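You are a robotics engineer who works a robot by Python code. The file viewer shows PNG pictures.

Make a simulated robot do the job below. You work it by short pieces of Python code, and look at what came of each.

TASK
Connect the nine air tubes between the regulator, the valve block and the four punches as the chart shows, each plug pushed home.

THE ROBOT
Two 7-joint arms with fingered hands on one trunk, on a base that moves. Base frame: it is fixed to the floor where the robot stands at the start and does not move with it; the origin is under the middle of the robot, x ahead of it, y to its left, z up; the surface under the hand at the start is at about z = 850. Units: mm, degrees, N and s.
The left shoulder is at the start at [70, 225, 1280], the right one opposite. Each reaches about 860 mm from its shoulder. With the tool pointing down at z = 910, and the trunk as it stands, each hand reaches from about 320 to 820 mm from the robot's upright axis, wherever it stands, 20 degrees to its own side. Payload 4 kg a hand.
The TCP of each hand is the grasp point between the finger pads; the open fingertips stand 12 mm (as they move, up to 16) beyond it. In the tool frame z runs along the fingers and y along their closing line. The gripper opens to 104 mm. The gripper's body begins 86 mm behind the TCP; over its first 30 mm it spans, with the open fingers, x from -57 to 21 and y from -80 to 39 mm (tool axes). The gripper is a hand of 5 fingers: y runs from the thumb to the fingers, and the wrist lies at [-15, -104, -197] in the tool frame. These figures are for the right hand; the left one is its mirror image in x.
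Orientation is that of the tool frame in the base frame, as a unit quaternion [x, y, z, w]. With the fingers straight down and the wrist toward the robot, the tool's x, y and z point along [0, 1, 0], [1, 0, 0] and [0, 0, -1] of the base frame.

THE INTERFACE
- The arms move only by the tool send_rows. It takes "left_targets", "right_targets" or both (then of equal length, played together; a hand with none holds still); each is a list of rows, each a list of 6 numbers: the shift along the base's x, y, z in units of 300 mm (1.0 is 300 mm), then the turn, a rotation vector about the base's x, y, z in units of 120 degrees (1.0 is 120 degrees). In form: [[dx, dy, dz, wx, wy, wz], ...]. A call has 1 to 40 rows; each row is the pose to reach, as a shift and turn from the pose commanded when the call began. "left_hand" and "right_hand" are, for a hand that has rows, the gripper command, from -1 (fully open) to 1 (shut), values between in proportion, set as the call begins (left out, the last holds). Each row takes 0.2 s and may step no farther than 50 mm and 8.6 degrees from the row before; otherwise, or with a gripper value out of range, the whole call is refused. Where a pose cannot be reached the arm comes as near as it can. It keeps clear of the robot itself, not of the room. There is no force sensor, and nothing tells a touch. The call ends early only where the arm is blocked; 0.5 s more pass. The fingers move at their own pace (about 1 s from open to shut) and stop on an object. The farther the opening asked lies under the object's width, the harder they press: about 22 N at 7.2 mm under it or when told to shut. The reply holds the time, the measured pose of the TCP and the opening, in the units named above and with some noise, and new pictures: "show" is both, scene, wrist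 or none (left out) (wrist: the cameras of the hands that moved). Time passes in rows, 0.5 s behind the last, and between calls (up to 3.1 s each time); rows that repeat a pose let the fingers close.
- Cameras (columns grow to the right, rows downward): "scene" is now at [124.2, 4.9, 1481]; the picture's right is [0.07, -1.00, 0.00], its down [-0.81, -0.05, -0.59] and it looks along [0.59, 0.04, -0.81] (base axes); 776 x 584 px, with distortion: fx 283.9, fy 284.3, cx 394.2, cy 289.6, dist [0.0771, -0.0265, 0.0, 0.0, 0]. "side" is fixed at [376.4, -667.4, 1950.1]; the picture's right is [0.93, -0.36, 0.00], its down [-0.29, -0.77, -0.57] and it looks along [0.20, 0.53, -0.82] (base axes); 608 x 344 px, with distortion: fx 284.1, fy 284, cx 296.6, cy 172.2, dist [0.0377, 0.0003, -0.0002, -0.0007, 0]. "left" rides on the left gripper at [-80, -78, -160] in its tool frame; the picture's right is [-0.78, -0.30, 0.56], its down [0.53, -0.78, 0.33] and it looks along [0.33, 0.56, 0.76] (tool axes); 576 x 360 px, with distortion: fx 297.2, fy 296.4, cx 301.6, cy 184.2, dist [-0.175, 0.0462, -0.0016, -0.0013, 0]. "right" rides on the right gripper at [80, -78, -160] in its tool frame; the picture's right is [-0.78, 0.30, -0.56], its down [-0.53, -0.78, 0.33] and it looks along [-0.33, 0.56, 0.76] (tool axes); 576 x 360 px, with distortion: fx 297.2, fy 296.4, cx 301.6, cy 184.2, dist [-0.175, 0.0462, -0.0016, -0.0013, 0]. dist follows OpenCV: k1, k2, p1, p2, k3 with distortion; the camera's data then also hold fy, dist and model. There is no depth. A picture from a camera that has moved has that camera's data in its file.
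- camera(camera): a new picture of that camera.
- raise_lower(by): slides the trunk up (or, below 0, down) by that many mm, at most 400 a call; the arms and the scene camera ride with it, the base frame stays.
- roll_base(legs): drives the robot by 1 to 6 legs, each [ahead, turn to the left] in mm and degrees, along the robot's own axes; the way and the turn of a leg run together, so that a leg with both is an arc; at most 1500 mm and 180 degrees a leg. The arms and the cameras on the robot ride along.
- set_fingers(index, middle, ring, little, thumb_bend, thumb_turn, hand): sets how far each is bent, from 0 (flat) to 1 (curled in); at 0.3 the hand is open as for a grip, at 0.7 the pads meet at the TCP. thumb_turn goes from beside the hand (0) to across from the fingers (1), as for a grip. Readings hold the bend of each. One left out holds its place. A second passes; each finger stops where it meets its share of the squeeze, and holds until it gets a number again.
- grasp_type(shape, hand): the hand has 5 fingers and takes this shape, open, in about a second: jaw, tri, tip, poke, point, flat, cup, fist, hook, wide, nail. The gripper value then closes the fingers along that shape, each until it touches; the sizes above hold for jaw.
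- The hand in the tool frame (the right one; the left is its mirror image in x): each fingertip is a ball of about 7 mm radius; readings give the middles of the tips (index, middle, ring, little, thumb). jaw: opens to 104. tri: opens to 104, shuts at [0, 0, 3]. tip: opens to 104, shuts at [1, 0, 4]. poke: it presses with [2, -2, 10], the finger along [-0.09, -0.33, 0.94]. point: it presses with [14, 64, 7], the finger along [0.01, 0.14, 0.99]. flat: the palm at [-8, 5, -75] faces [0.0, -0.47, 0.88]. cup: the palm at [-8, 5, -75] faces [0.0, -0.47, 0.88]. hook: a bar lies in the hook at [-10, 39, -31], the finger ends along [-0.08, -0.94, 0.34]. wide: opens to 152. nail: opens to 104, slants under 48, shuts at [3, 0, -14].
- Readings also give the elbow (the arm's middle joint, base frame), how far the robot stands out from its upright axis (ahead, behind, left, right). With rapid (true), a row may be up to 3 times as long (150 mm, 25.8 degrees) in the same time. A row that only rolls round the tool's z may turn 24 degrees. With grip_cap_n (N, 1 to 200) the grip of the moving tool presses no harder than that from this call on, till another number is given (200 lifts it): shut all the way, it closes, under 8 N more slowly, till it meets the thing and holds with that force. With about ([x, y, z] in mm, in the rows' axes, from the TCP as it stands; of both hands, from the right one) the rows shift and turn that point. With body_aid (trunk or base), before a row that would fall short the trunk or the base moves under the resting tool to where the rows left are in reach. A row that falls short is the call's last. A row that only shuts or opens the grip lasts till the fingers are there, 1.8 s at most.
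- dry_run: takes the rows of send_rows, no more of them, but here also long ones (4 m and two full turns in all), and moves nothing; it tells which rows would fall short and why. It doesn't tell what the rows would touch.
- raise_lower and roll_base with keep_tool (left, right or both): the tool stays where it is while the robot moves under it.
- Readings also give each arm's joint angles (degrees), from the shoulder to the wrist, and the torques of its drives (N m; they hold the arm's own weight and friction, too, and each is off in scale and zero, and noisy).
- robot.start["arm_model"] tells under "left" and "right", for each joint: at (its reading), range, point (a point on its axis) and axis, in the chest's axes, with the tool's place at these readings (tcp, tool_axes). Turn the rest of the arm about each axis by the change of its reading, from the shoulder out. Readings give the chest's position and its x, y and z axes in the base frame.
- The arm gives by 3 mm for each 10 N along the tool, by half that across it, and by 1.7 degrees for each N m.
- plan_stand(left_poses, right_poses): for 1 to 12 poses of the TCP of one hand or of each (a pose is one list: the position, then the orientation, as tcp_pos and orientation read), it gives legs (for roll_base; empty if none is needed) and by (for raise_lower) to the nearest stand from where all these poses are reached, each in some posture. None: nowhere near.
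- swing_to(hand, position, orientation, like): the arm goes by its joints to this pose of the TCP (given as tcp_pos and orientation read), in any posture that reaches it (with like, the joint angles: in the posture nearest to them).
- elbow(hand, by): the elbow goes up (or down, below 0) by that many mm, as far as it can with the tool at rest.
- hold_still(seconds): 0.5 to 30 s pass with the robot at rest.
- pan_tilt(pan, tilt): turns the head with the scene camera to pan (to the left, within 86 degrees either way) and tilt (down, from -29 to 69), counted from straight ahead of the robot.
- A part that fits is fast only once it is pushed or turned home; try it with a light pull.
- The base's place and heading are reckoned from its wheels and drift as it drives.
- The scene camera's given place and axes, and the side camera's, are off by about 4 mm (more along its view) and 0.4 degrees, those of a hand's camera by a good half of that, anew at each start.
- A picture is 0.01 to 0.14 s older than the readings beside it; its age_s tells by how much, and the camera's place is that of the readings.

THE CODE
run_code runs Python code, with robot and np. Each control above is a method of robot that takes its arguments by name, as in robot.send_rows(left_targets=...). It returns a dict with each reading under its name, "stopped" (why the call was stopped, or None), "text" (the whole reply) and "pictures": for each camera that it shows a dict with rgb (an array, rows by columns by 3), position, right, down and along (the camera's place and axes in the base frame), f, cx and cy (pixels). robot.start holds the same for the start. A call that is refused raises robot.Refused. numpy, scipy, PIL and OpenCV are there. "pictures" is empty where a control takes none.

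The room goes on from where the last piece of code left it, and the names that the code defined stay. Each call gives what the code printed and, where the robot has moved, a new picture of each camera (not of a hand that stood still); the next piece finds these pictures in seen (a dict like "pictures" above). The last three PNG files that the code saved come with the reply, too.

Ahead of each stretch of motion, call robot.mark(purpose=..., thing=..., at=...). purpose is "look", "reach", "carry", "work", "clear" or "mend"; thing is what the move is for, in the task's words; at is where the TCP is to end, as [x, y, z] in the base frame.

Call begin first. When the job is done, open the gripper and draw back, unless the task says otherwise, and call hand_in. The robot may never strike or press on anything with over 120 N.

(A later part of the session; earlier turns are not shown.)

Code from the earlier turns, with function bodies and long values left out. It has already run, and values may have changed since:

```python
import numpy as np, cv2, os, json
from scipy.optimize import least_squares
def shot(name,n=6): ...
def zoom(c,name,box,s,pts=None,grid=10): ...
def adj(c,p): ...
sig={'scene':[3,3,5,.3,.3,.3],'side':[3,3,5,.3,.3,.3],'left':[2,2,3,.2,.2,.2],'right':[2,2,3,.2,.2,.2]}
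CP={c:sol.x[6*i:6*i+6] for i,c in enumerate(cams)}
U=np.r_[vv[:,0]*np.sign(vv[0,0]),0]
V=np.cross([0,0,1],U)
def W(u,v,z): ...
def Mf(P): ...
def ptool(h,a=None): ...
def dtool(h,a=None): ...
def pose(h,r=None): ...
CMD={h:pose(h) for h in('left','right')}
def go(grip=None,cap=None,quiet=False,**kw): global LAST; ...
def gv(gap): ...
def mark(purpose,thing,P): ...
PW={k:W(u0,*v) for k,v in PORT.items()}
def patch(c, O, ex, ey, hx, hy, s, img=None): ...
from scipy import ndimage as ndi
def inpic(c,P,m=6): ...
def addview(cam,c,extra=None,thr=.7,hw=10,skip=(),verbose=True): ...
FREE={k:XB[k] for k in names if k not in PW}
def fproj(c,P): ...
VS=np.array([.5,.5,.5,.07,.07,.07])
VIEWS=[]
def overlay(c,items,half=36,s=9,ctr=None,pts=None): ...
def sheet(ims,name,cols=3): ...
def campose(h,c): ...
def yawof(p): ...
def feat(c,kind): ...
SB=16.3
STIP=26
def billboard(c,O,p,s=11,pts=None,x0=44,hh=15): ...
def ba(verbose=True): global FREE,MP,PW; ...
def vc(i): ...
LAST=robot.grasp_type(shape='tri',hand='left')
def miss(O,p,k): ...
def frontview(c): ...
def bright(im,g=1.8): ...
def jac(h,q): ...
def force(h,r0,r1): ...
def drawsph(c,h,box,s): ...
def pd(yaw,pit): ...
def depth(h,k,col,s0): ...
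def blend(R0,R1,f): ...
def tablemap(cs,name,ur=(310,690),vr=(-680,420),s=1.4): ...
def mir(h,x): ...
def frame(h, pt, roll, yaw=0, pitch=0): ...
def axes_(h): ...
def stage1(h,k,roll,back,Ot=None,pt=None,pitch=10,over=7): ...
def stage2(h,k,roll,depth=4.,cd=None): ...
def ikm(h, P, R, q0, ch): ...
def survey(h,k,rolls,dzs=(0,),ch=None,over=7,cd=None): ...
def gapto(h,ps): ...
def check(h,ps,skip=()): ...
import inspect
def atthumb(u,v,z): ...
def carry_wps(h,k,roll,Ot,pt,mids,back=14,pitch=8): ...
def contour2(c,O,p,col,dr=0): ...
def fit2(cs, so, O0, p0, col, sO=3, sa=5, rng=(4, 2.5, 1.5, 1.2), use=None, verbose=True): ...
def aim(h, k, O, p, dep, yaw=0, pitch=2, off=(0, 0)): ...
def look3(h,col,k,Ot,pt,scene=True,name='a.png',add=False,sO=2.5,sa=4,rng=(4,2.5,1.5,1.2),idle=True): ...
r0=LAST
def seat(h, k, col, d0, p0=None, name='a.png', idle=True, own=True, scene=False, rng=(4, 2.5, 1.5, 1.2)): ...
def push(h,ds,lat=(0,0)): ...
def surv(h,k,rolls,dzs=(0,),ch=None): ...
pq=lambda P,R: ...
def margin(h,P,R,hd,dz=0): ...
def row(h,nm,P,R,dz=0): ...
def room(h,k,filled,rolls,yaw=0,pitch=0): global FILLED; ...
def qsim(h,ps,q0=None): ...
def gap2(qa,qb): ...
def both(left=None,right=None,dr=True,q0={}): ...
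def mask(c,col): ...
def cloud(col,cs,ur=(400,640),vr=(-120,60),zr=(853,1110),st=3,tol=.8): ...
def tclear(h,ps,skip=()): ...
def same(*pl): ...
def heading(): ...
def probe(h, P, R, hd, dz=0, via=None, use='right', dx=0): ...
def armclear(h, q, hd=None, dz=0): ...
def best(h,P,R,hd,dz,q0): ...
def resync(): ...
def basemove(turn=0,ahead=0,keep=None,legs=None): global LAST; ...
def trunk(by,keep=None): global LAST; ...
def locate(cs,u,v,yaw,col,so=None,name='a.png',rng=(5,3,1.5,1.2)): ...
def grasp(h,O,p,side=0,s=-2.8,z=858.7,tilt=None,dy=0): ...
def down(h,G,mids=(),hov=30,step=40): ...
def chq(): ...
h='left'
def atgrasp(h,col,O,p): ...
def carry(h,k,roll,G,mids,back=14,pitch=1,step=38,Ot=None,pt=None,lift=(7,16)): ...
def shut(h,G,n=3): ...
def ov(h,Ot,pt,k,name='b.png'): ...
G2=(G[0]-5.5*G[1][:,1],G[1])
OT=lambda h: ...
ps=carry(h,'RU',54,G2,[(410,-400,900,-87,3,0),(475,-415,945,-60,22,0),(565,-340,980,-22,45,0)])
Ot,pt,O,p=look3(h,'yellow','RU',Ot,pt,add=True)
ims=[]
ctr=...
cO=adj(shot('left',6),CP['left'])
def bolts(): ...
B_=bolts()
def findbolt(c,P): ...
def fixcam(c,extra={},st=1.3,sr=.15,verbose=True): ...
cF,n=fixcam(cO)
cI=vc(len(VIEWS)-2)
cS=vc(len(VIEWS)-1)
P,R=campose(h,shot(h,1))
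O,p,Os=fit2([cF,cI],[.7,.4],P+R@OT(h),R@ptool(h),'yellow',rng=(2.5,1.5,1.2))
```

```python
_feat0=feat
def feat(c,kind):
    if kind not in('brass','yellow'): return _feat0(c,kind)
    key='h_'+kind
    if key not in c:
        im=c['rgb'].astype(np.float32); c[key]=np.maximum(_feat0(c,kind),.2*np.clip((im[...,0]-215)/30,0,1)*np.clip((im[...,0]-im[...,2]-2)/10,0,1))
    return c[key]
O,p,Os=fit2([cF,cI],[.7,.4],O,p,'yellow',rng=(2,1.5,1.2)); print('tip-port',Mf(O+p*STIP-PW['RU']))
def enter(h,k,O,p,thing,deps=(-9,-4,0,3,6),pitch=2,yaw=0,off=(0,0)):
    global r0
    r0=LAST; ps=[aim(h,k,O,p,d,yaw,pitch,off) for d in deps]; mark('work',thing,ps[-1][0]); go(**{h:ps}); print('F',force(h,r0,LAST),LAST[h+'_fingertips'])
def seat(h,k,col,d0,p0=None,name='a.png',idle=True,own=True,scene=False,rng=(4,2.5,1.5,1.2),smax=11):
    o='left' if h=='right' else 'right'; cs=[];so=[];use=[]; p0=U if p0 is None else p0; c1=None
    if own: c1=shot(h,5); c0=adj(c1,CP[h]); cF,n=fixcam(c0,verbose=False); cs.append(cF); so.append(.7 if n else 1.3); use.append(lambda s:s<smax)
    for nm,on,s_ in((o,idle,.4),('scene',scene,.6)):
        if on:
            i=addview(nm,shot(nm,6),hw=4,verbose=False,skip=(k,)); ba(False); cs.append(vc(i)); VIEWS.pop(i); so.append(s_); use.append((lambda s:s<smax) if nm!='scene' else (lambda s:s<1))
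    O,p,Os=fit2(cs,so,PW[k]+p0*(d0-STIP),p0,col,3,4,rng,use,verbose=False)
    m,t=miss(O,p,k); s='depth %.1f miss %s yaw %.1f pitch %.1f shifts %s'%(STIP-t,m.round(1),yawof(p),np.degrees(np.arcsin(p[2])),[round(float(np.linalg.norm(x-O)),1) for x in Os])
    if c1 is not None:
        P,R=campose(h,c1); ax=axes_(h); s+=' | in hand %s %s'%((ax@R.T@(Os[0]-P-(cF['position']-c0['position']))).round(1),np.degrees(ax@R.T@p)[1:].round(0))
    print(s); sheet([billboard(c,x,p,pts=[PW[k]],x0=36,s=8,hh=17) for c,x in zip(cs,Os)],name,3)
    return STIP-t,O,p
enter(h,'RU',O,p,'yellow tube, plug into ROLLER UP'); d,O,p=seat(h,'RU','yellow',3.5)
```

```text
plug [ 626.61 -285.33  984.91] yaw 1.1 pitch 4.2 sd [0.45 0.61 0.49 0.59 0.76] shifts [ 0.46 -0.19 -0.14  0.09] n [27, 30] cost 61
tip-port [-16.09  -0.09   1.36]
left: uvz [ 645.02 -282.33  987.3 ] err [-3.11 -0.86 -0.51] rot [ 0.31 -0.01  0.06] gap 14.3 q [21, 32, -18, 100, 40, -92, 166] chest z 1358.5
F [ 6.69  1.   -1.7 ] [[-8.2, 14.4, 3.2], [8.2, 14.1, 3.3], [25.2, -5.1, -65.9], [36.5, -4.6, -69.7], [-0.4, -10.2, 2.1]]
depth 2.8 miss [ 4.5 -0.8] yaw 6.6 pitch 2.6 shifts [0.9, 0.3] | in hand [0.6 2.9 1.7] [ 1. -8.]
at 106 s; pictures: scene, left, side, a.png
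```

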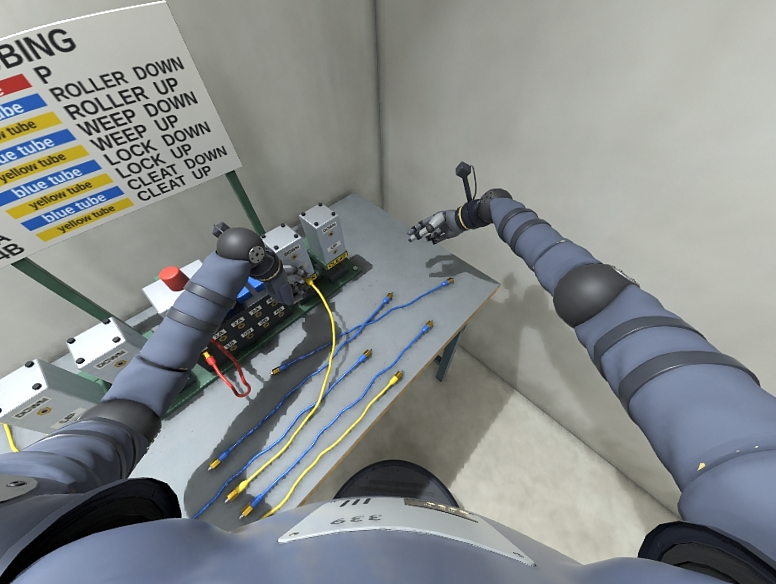

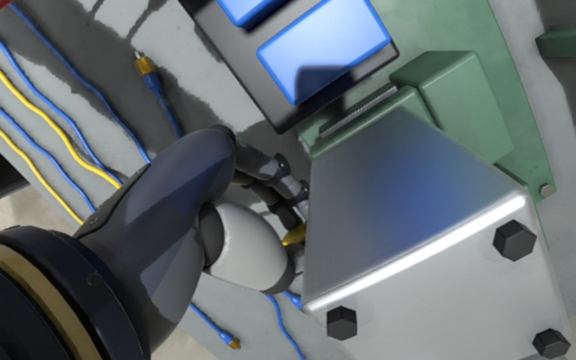

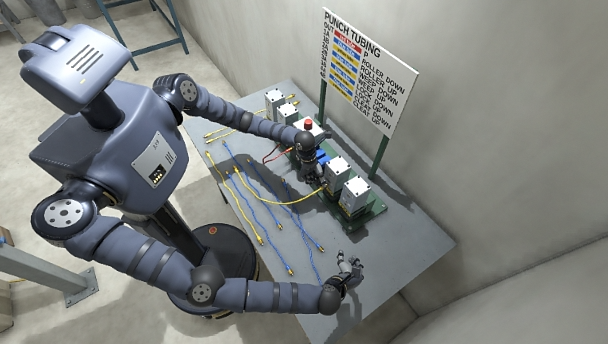

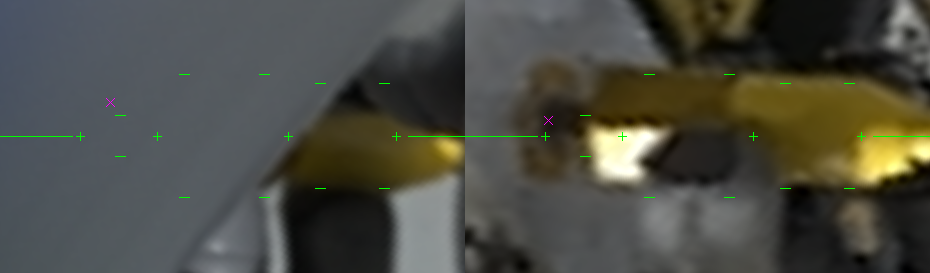

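```python
src=inspect.getsource(fit2).replace("use=None,verbose=True):","use=None,verbose=True,pivot=None):").replace("            for j,(c,(ok,tg,N)) in enumerate(zip(cs,meas)):\n                if not ok","            if pivot is not None: r.append(miss(*un(x),pivot)[0]/.4)\n            for j,(c,(ok,tg,N)) in enumerate(zip(cs,meas)):\n                if not ok")
assert 'pivot is not None' in src; exec(src)
def seat(h,k,col,d0,p0=None,name='a.png',cams=None,rng=(4,2.5,1.5,1.2),smax=11):
    o='left' if h=='right' else 'right'; cams=[o] if cams is None else cams; cs=[];so=[];use=[]; p0=U if p0 is None else p0
    for nm in cams:
        if nm==h and h is not None: cF,n=fixcam(adj(shot(h,5),CP[h]),verbose=False); cs.append(cF); so.append(.7 if n else 1.3)
        else: i=addview(nm,shot(nm,8),hw=4,verbose=False,skip=(k,)); ba(False); cs.append(vc(i)); VIEWS.pop(i); so.append(.4)
        use.append(lambda s:s<smax)
    O,p,Os=fit2(cs,so,PW[k]+p0*(d0-STIP),p0,col,4,3,rng,use,verbose=False,pivot=k)
    m,t=miss(O,p,k); print('depth %.1f miss %s yaw %.1f pitch %.1f'%(STIP-t,m.round(1),yawof(p),np.degrees(np.arcsin(p[2]))))
    sheet([billboard(c,PW[k]-p*SB,p,pts=[PW[k]],x0=30,s=9,hh=15) for c in cs],name,3)   # marks show a plug that is home
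    return STIP-t,O,p
seat(h,'RU','yellow',3,name='b.png')
P,R=CMD[h]; go(left=[(P+W(3.5,.3,0),R),(P+W(7,.8,0),R),(P+W(10.5,1.3,0),R),(P+W(14,1.8,0),R)]); print('F',force(h,r0,LAST),LAST['left_fingertips']); d,O,p=seat(h,'RU','yellow',8)
```

```text
depth 1.5 miss [0.1 0.2] yaw 1.8 pitch 2.1
left: uvz [ 651.03 -280.25  987.4 ] err [-11.18  -0.77  -0.41] rot [ 0.51  0.39 -0.41] gap 11.8 q [22, 33, -18, 99, 41, -92, 164] chest z 1359.3
F [18.67  6.67 -2.36] [[-7.0, 13.1, 4.8], [8.8, 13.4, 2.9], [25.2, -5.1, -65.9], [36.5, -4.6, -69.7], [3.4, -10.3, 1.6]]
depth 3.6 miss [0.  0.1] yaw 1.1 pitch 2.5
at 108 s; pictures: scene, left, side, b.png, a.png
```

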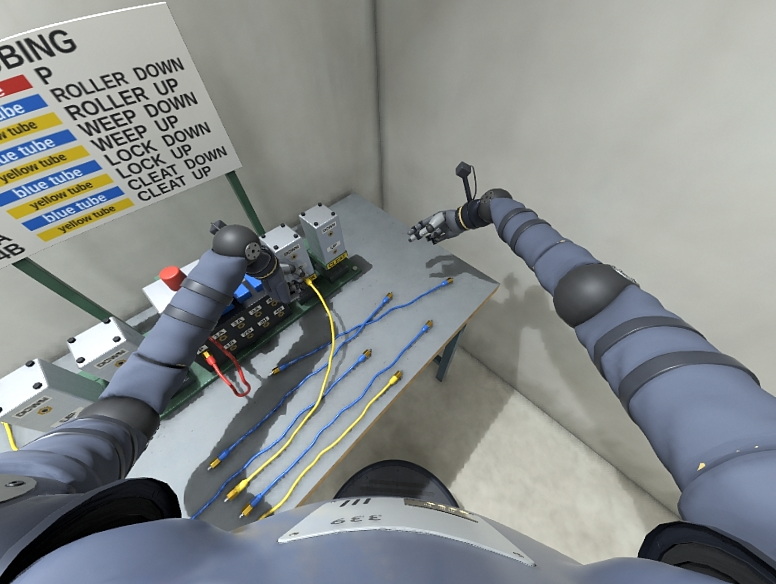

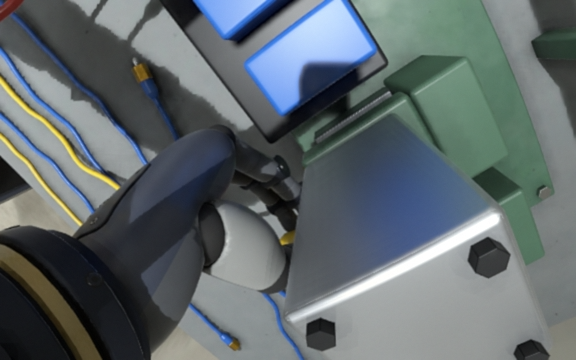

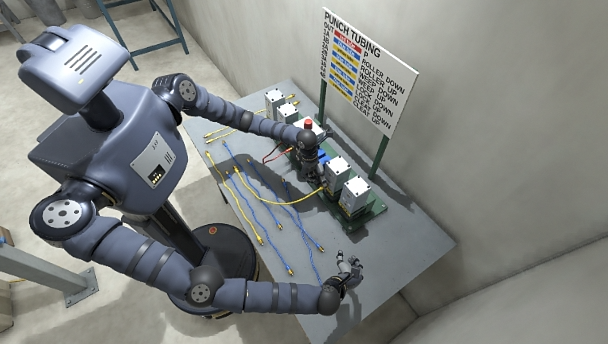

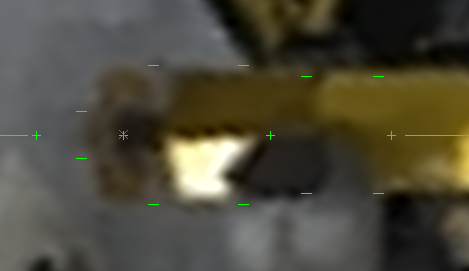

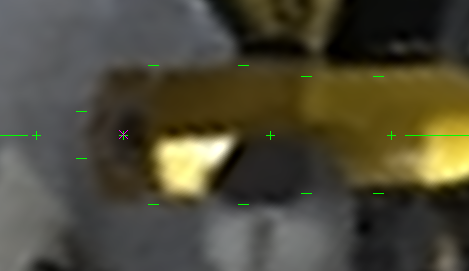

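```python
P,R=CMD[h]; go(left=[(P+W(1.5,-2,.3),R),(P+W(3.5,-2.3,.3),R)]); print('F',force(h,r0,LAST),LAST['left_fingertips']); d,O,p=seat(h,'RU','yellow',7)
```

```text
left: uvz [ 655.91 -279.7   987.7 ] err [-9.71  2.3  -0.41] rot [ 0.51  0.44 -0.31] gap 12.1 q [22, 33, -18, 98, 42, -92, 164] chest z 1357.7
F [20.45  5.25 -2.45] [[-7.0, 13.1, 4.8], [10.0, 14.4, 3.3], [25.2, -5.1, -65.9], [36.5, -4.6, -69.7], [5.7, -9.0, 0.8]]
depth 4.4 miss [-0.1 -0.2] yaw 1.7 pitch 2.5
at 108 s; pictures: scene, left, side, a.png
```

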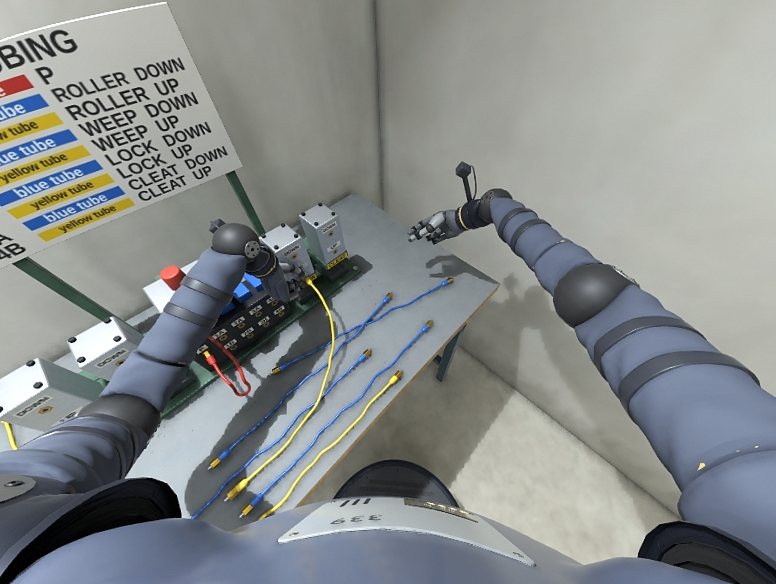

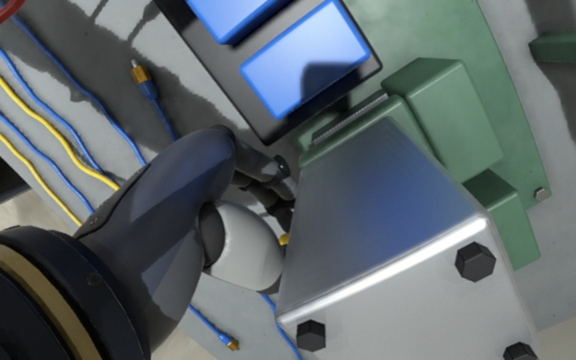

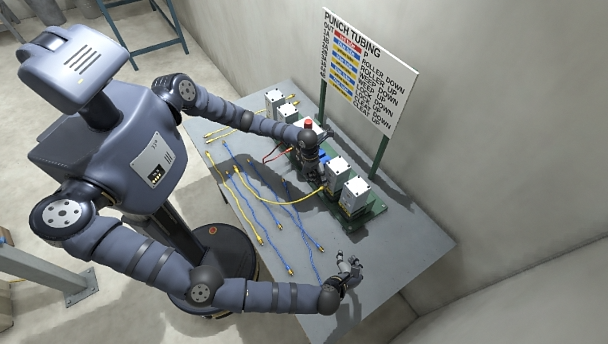

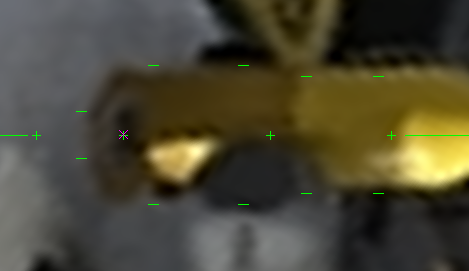

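```python
cI=adj(shot('right',10),CP['right']); cO=adj(shot('left',6),CP['left']); P,R=pose(h)
print([Mf(P+R@np.array(LAST['left_fingertips'][i])).round(1) for i in(0,1,4)],Mf(PW['RU']),Mf(campose(h,shot(h,1))[0]))
sheet([bright(overlay(cI,[],half=40,s=10,ctr=PW['RU']-20*U),1.6),bright(zoom(cO,None,(220,130,340,300),4.7,grid=0),1.8)],'a.png',2)
```

```text
[array([ 663.1, -275.3,  974.6]), array([ 646. , -274.3,  973.8]), array([ 650.4, -286. ,  994.3])] [ 668.74 -284.8   985.49] [ 655.35 -282.31  987.98]
at 108 s; pictures: a.png
```

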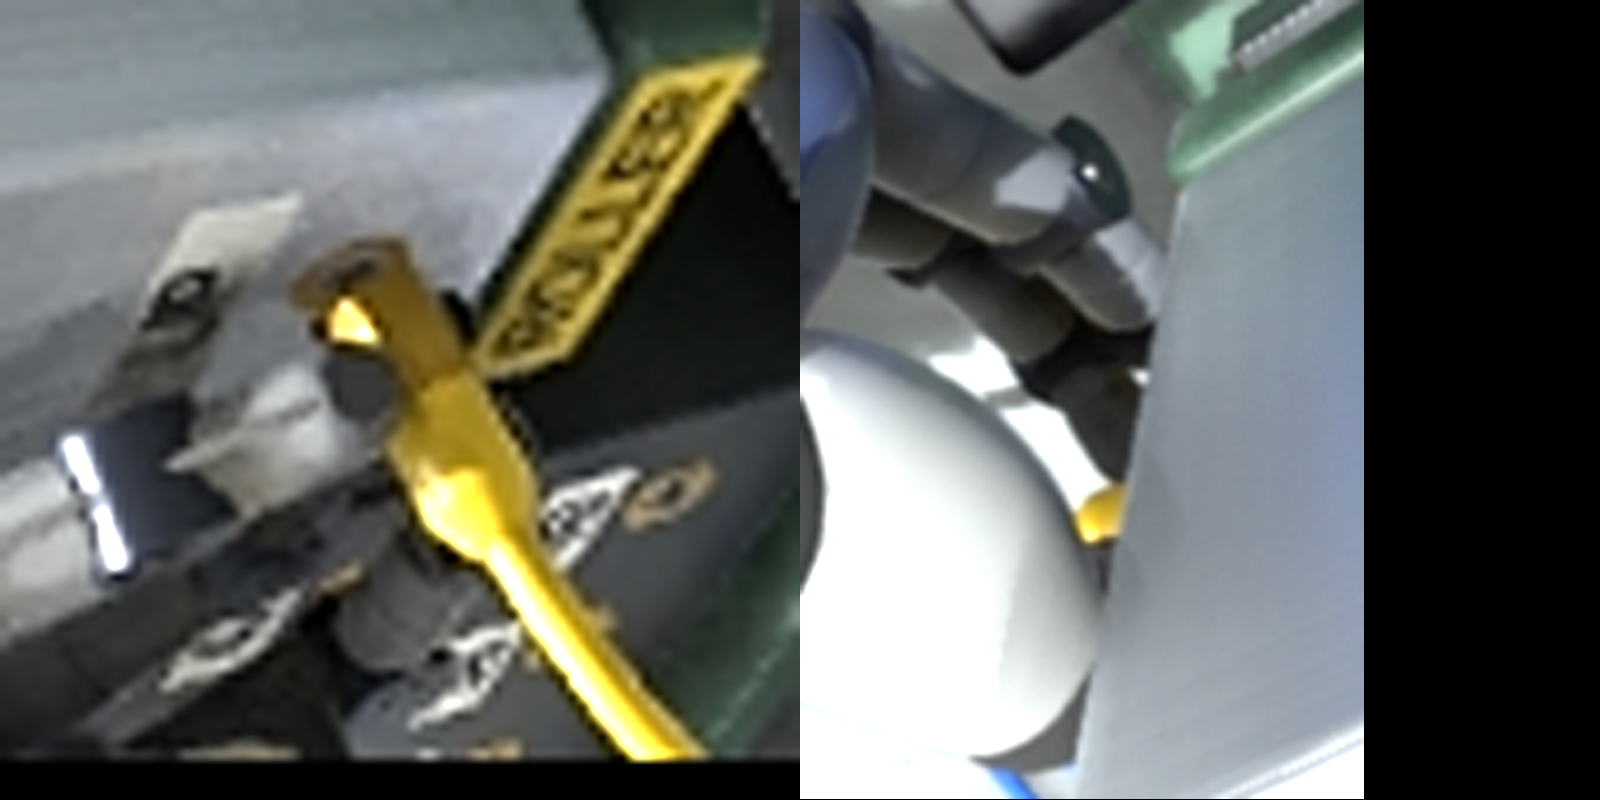

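```python
P,R=CMD[h]; dv=R@dtool(h); P1=P+W(-14,.5,-.3); P2=P+W(-24,.5,-.3)+4*dv
mark('mend','yellow tube, plug in ROLLER UP',P2); go(left=[(P+W(-8,.3,0),R),(P1,R)],quiet=True)
go(left=[(P1,R),(P2,R)],grip=gv(23)); print(LAST['left_fingertips'])
d,O,p=seat(h,'RU','yellow',4.5); cO=adj(shot('left',6),CP['left']); cI=adj(shot('right',8),CP['right'])
sheet([bright(overlay(cI,[],half=40,s=8,ctr=PW['RU']-20*U),1.6),bright(zoom(cO,None,(220,130,360,300),3.7,grid=0),1.8)],'b.png',2)
```

```text
left: uvz [ 640.18 -285.78  985.8 ] err [-1.34 -1.08  0.34] rot [ 0.25 -0.21  0.17] gap 22.3 q [20, 30, -17, 101, 38, -93, 165] chest z 1358.3
[[-10.0, 17.7, 4.1], [8.5, 17.5, 3.8], [24.5, -7.4, -56.9], [36.3, -8.4, -62.7], [0.1, -18.6, 3.3]]
depth 5.3 miss [0.1 0.1] yaw 2.0 pitch 2.8
at 111 s; pictures: scene, left, side, a.png, b.png
```

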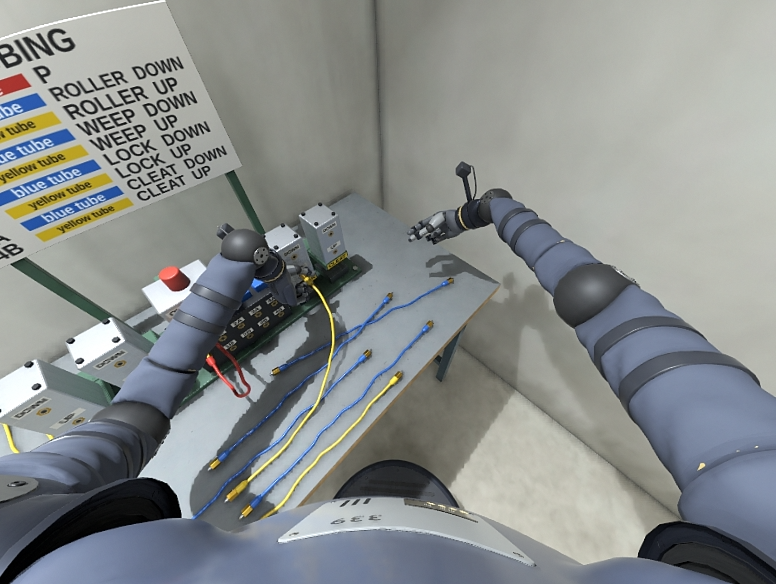

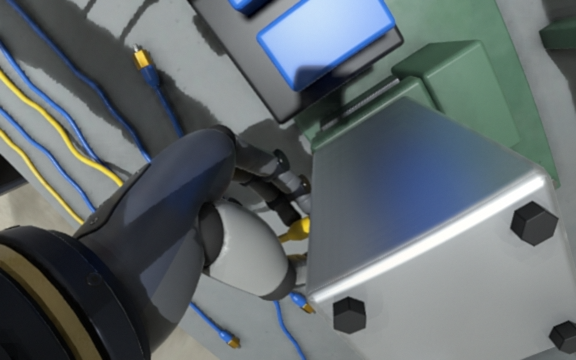

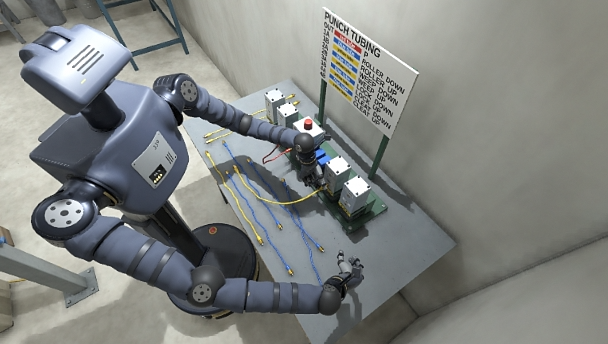

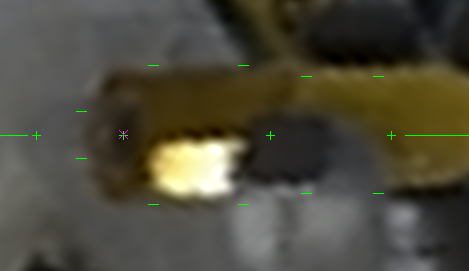

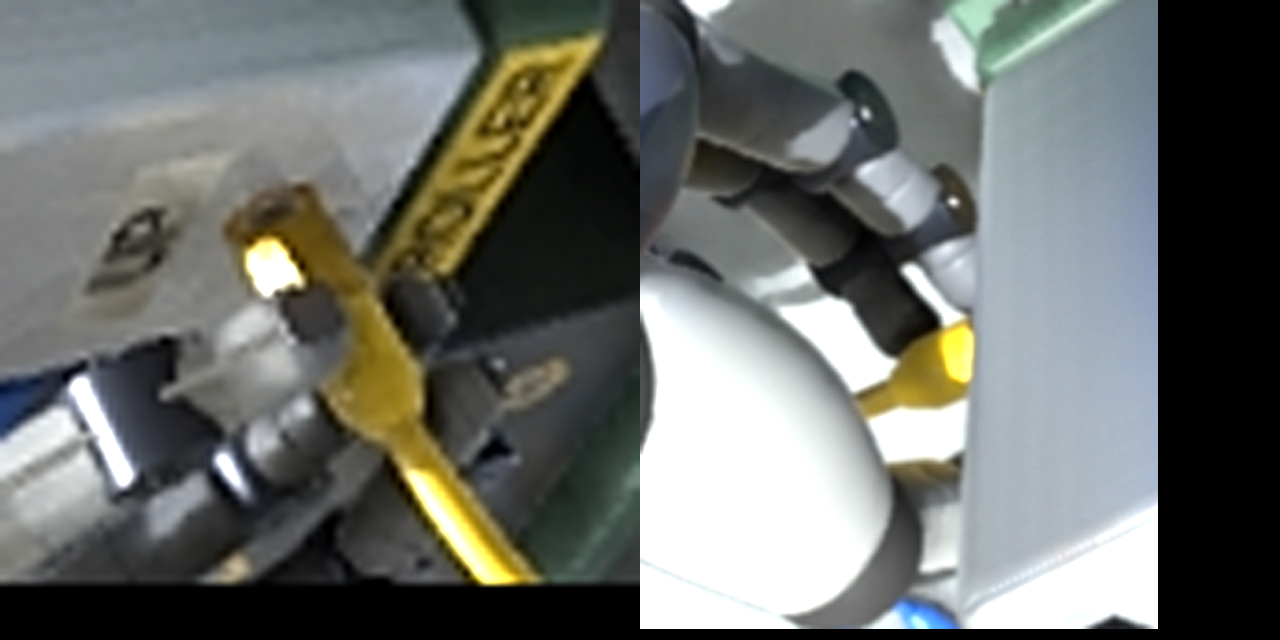

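```python
r0=LAST; P,R=CMD[h]; mark('work','yellow tube, plug into ROLLER UP',P+20*U)
go(left=[(P,R)]*2+[(P+W(x,0,0),R) for x in(4,8,12,16)],grip=1); print('F',force(h,r0,LAST),LAST['left_bend'],LAST['left_fingertips']); d,O,p=seat(h,'RU','yellow',7)
cO=adj(shot('left',6),CP['left']); cI=adj(shot('right',8),CP['right'])
sheet([bright(overlay(cI,[],half=40,s=8,ctr=PW['RU']-20*U),1.6),bright(zoom(cO,None,(220,130,360,300),3.7,grid=0),1.8)],'b.png',2)
```

```text
left: uvz [ 645.86 -290.01  983.1 ] err [-11.56  -5.09  -2.36] rot [ 0.26  0.51 -0.21] gap 4.4 q [21, 30, -17, 98, 39, -92, 164] chest z 1358.5
F [ 7.69 14.33  6.54] [0.69, 0.71, 1.0, 1.0, 0.69, 1.0] [[-8.5, 10.4, 2.8], [9.3, 3.3, 2.2], [25.7, -6.2, -64.4], [36.6, -5.9, -69.9], [2.3, -2.8, 0.4]]
depth 9.0 miss [0.2 0.5] yaw -2.8 pitch -5.9
at 113 s; pictures: scene, left, side, a.png, b.png
```

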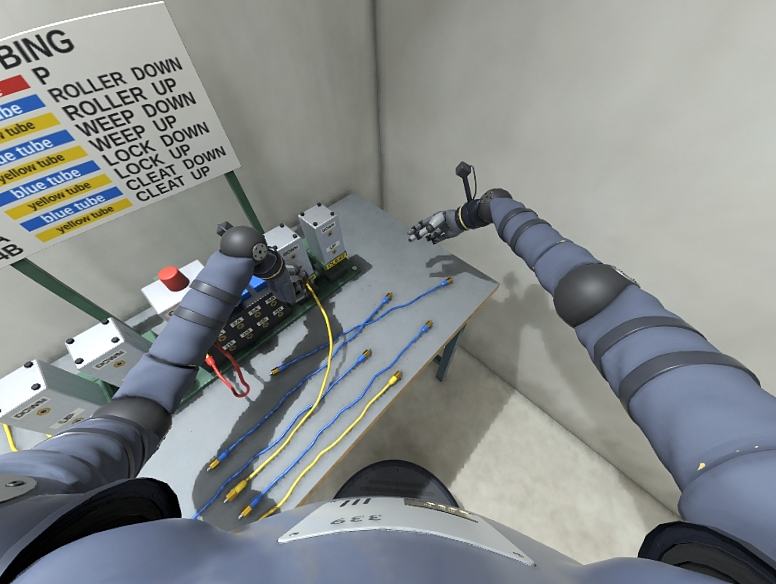

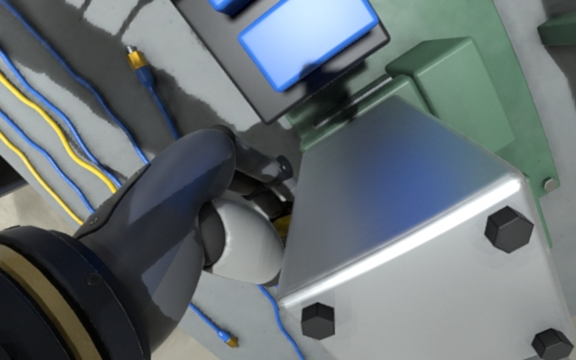

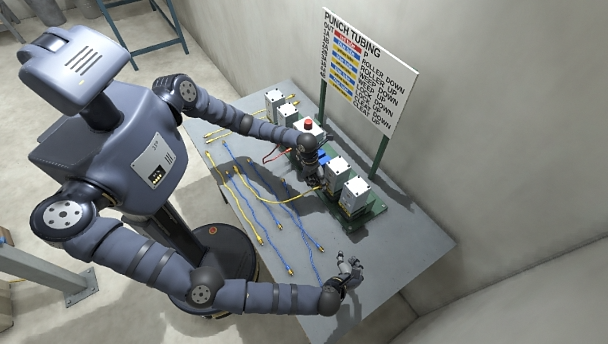

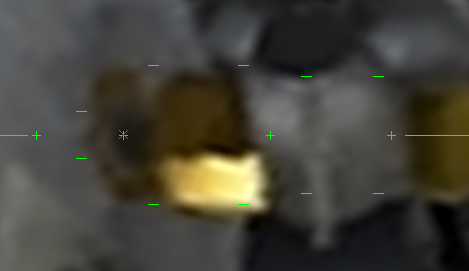

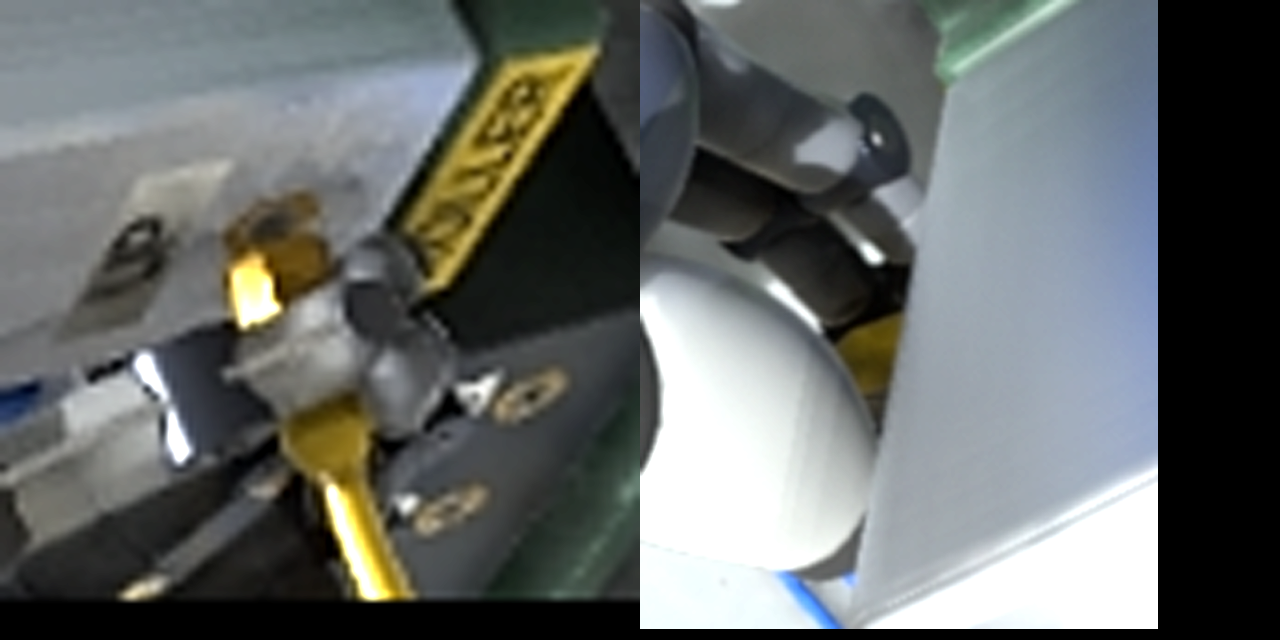

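```python
P,R=CMD[h]; dv=R@dtool(h); mark('mend','yellow tube, plug in ROLLER UP',P+7*dv)
go(left=[(P+4*dv,R),(P+8*dv,R)]); print('F',force(h,r0,LAST),LAST['left_bend'],LAST['left_fingertips']); d,O,p=seat(h,'RU','yellow',5)
cO=adj(shot('left',6),CP['left']); cI=adj(shot('right',8),CP['right'])
sheet([bright(overlay(cI,[],half=40,s=8,ctr=PW['RU']-20*U),1.6),bright(zoom(cO,None,(220,130,360,300),3.7,grid=0),1.8)],'b.png',2)
```

```text
left: uvz [ 651.47 -296.59  978.1 ] err [-5.67 -5.07 -2.66] rot [ 0.43  0.19 -0.04] gap 3.1 q [22, 30, -17, 97, 38, -92, 163] chest z 1359.2
F [2.47 7.82 3.56] [0.71, 0.71, 1.0, 1.0, 0.7, 1.0] [[-8.1, 7.1, 2.3], [7.7, 2.8, 1.9], [26.0, -4.5, -66.6], [36.5, -6.0, -71.2], [0.3, -3.3, 0.1]]
depth 8.7 miss [0. 0.] yaw 0.3 pitch -0.5
at 114 s; pictures: scene, left, side, a.png, b.png
```

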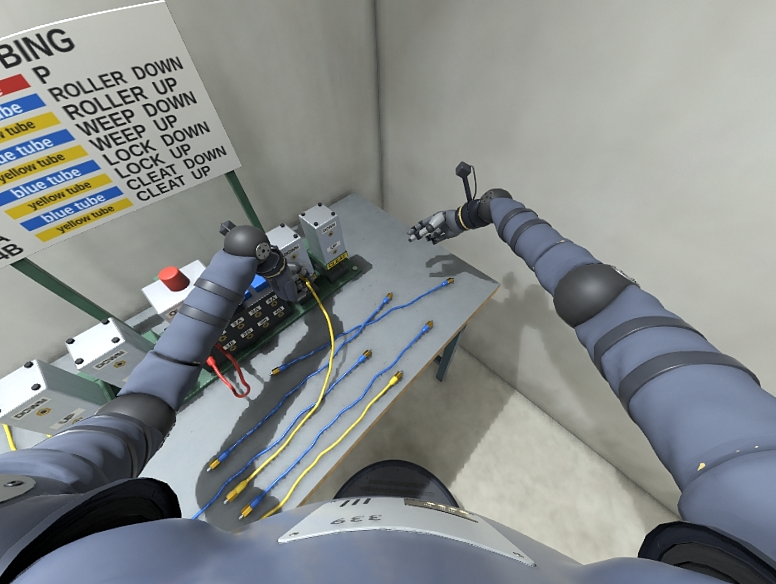

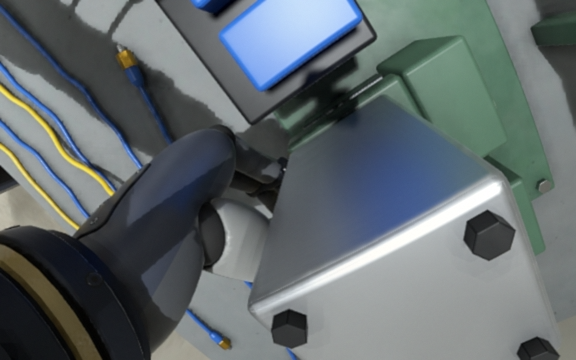

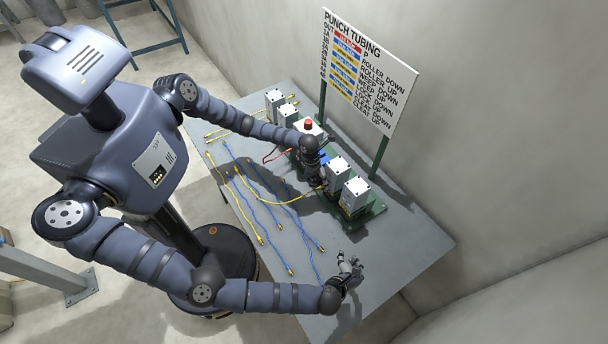

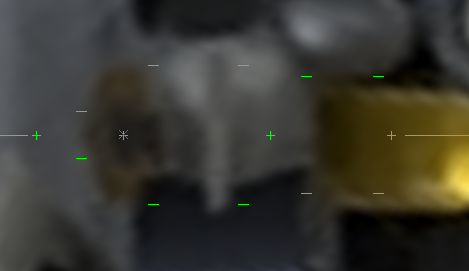

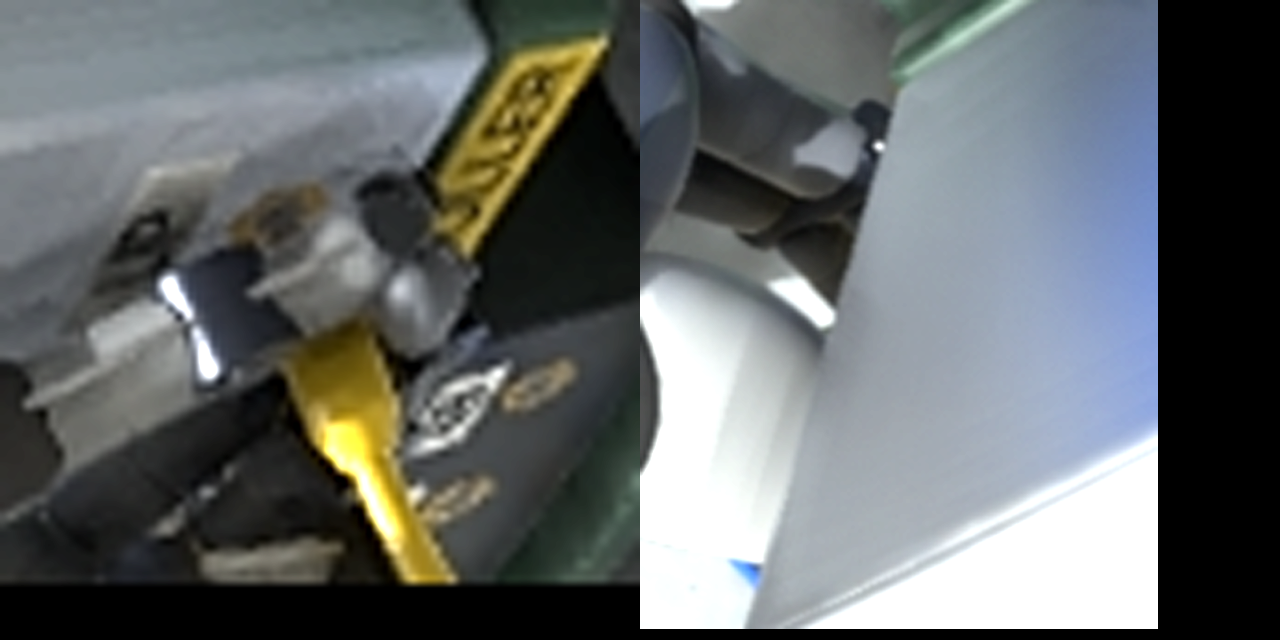

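```python
P,R=CMD[h]; dv=R@dtool(h); PA=W(633,-281.3,987.8)   # tips level with the plug's axis
mark('mend','yellow tube, plug in ROLLER UP',PA)
go(left=[(P-5*U,R),(P-10*U-6*dv,R),(PA+6*U,R),(PA,R)],grip=gv(25)); print(LAST['left_fingertips']); d,O,p=seat(h,'RU','yellow',3.5,cams=['left','right'])
cO=adj(shot('left',6),CP['left']); cI=adj(shot('right',8),CP['right'])
sheet([bright(overlay(cI,[],half=40,s=8,ctr=PW['RU']-20*U),1.6),bright(zoom(cO,None,(220,130,360,300),3.7,grid=0),1.8)],'b.png',2)
```

```text
left: uvz [ 632.86 -281.55  987.3 ] err [-0.14 -0.25 -0.5 ] rot [ 0.41 -0.06  0.22] gap 25.2 q [19, 30, -17, 103, 38, -94, 166] chest z 1359.3
[[-9.4, 20.2, 4.2], [8.8, 21.4, 3.3], [24.7, -6.3, -56.8], [36.2, -7.7, -64.5], [-0.5, -20.6, 2.7]]
depth 4.6 miss [ 0.2 -0.1] yaw -4.3 pitch 7.2
at 116 s; pictures: scene, left, side, a.png, b.png
```

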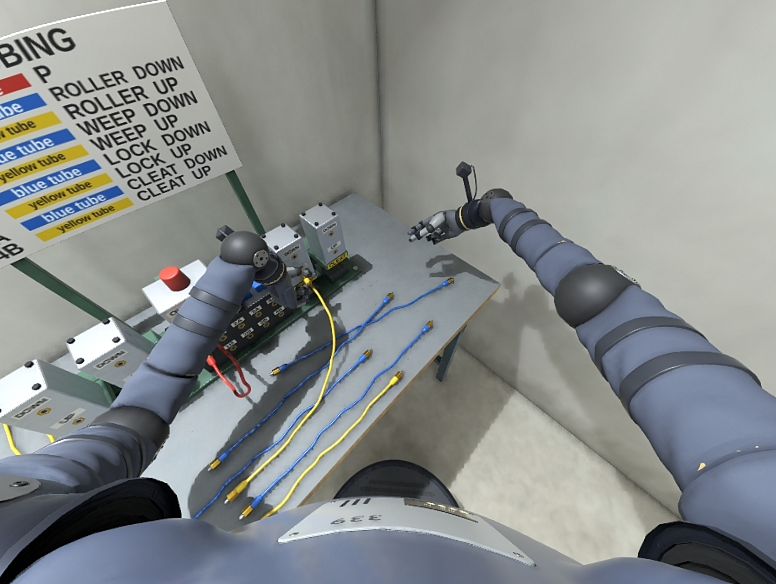

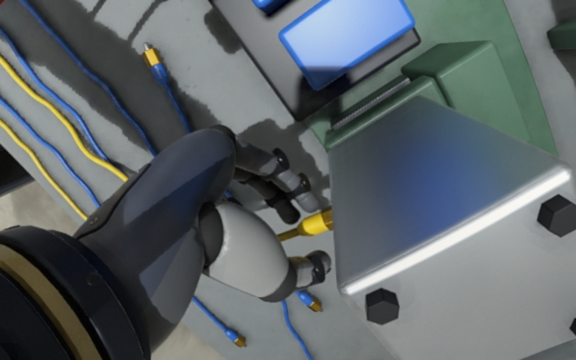

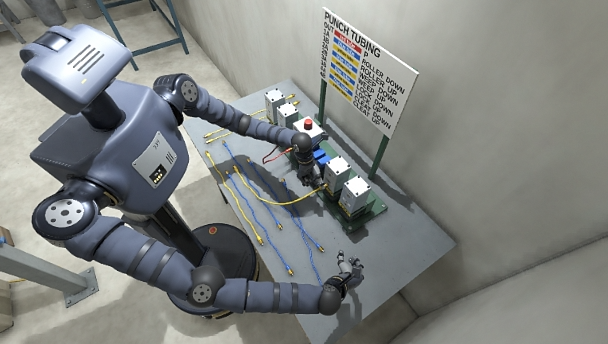

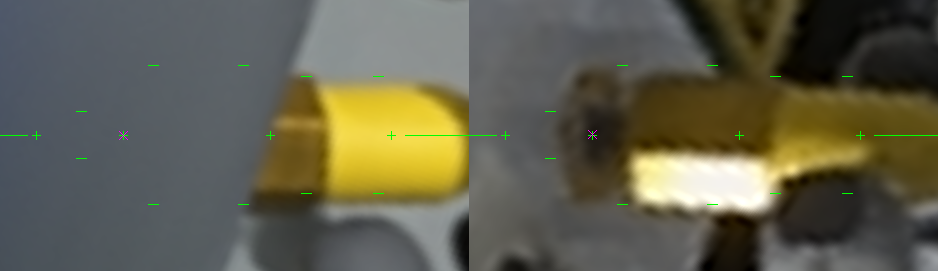

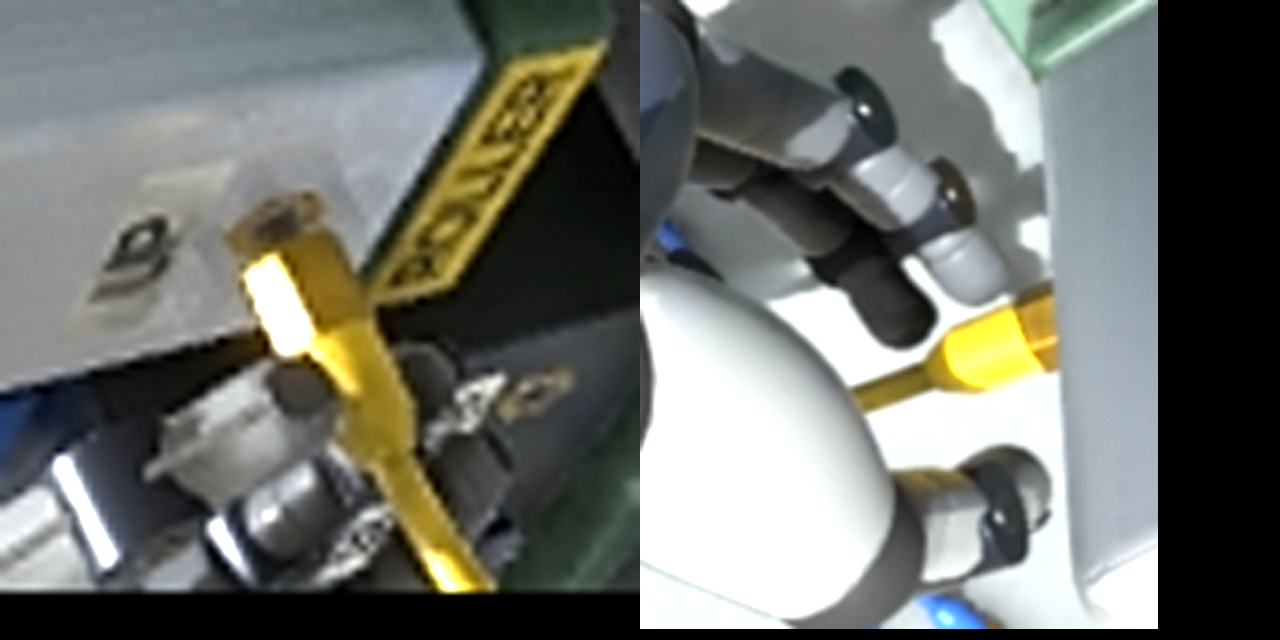

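```python
def views(h,k,name='b.png'):
    o='left' if h=='right' else 'right'; cO=adj(shot(h,4),CP[h]); cI=adj(shot(o,8),CP[o]); x=220 if h=='left' else 216
    sheet([bright(overlay(cI,[],half=40,s=7,ctr=PW[k]-20*U),1.5),bright(zoom(cO,None,(x,130,x+140,300),3.3,grid=0),1.6)],name,2)
r0=LAST; P,R=CMD[h]; P=P+W(-.5,0,0); mark('work','yellow tube, plug into ROLLER UP',P+18*U)
go(left=[(P,R)]*2+[(P+W(x,0,0),R) for x in(3,6,9)],grip=1); print('F',force(h,r0,LAST),LAST['left_bend'],LAST['left_fingertips']); d,O,p=seat(h,'RU','yellow',5); views(h,'RU')
```

```text
left: uvz [ 635.29 -281.82  988.8 ] err [-6.27 -0.66  1.  ] rot [ 0.42  0.04 -0.09] gap 6.1 q [20, 30, -16, 102, 38, -94, 165] chest z 1359.2
F [6.52 4.81 0.1 ] [0.67, 0.69, 1.0, 1.0, 0.69, 1.0] [[-8.7, 11.8, 2.7], [14.4, 8.0, 4.1], [25.0, -6.0, -64.8], [36.3, -6.3, -70.3], [4.3, -9.1, 2.9]]
depth 4.3 miss [0.2 0.3] yaw 1.8 pitch 2.6
at 118 s; pictures: scene, left, side, a.png, b.png
```

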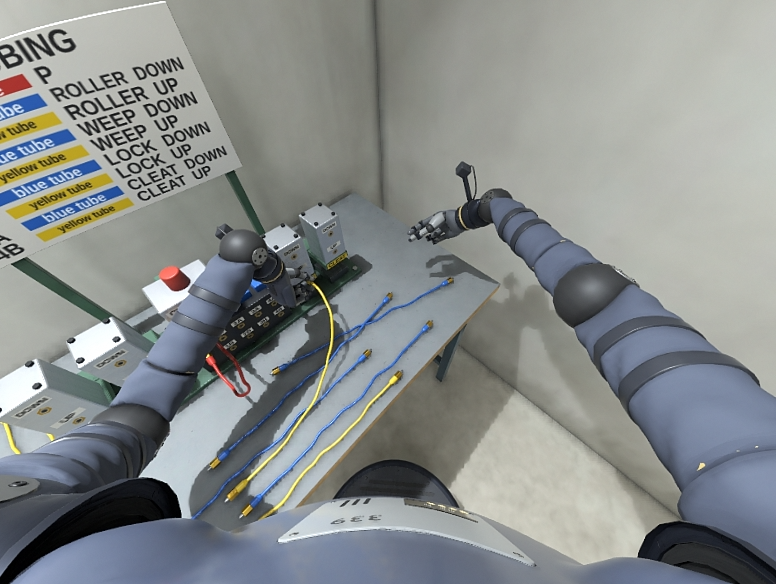

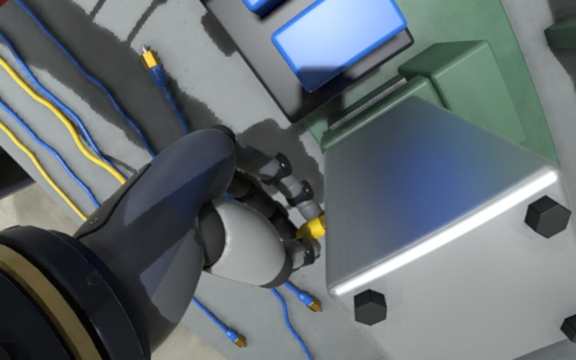

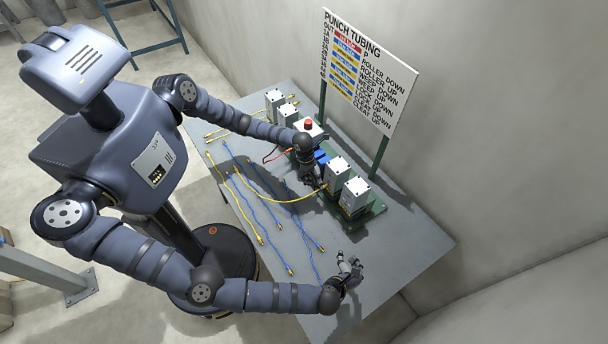

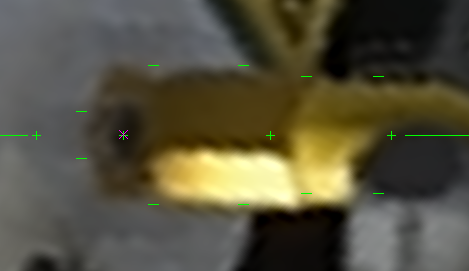

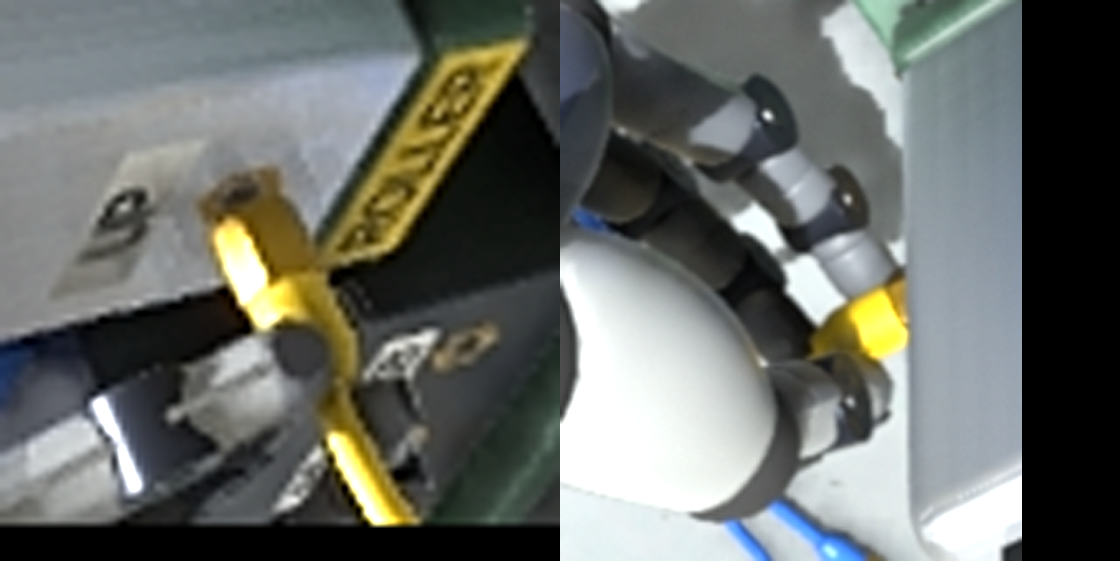

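```python
P,R=CMD[h]; go(left=[(P+W(x,-y,0),R) for x,y in((3,.7),(6,1.3),(9,1.5))]); print('F',force(h,r0,LAST),LAST['left_bend'],LAST['left_fingertips']); d,O,p=seat(h,'RU','yellow',6); views(h,'RU')
```

```text
left: uvz [ 642.41 -283.07  988.1 ] err [-8.19 -0.49  0.3 ] rot [ 0.35  0.3  -0.35] gap 6.1 q [20, 30, -16, 100, 39, -94, 164] chest z 1358.4
F [11.66  7.75 -0.57] [0.67, 0.69, 1.0, 1.0, 0.69, 1.0] [[-8.2, 13.1, 3.3], [14.4, 8.0, 4.1], [25.6, -5.2, -64.8], [37.6, -5.7, -70.1], [4.3, -9.1, 2.9]]
depth 9.9 miss [0.2 0.4] yaw 2.3 pitch 2.7
at 119 s; pictures: scene, left, side, a.png, b.png
```

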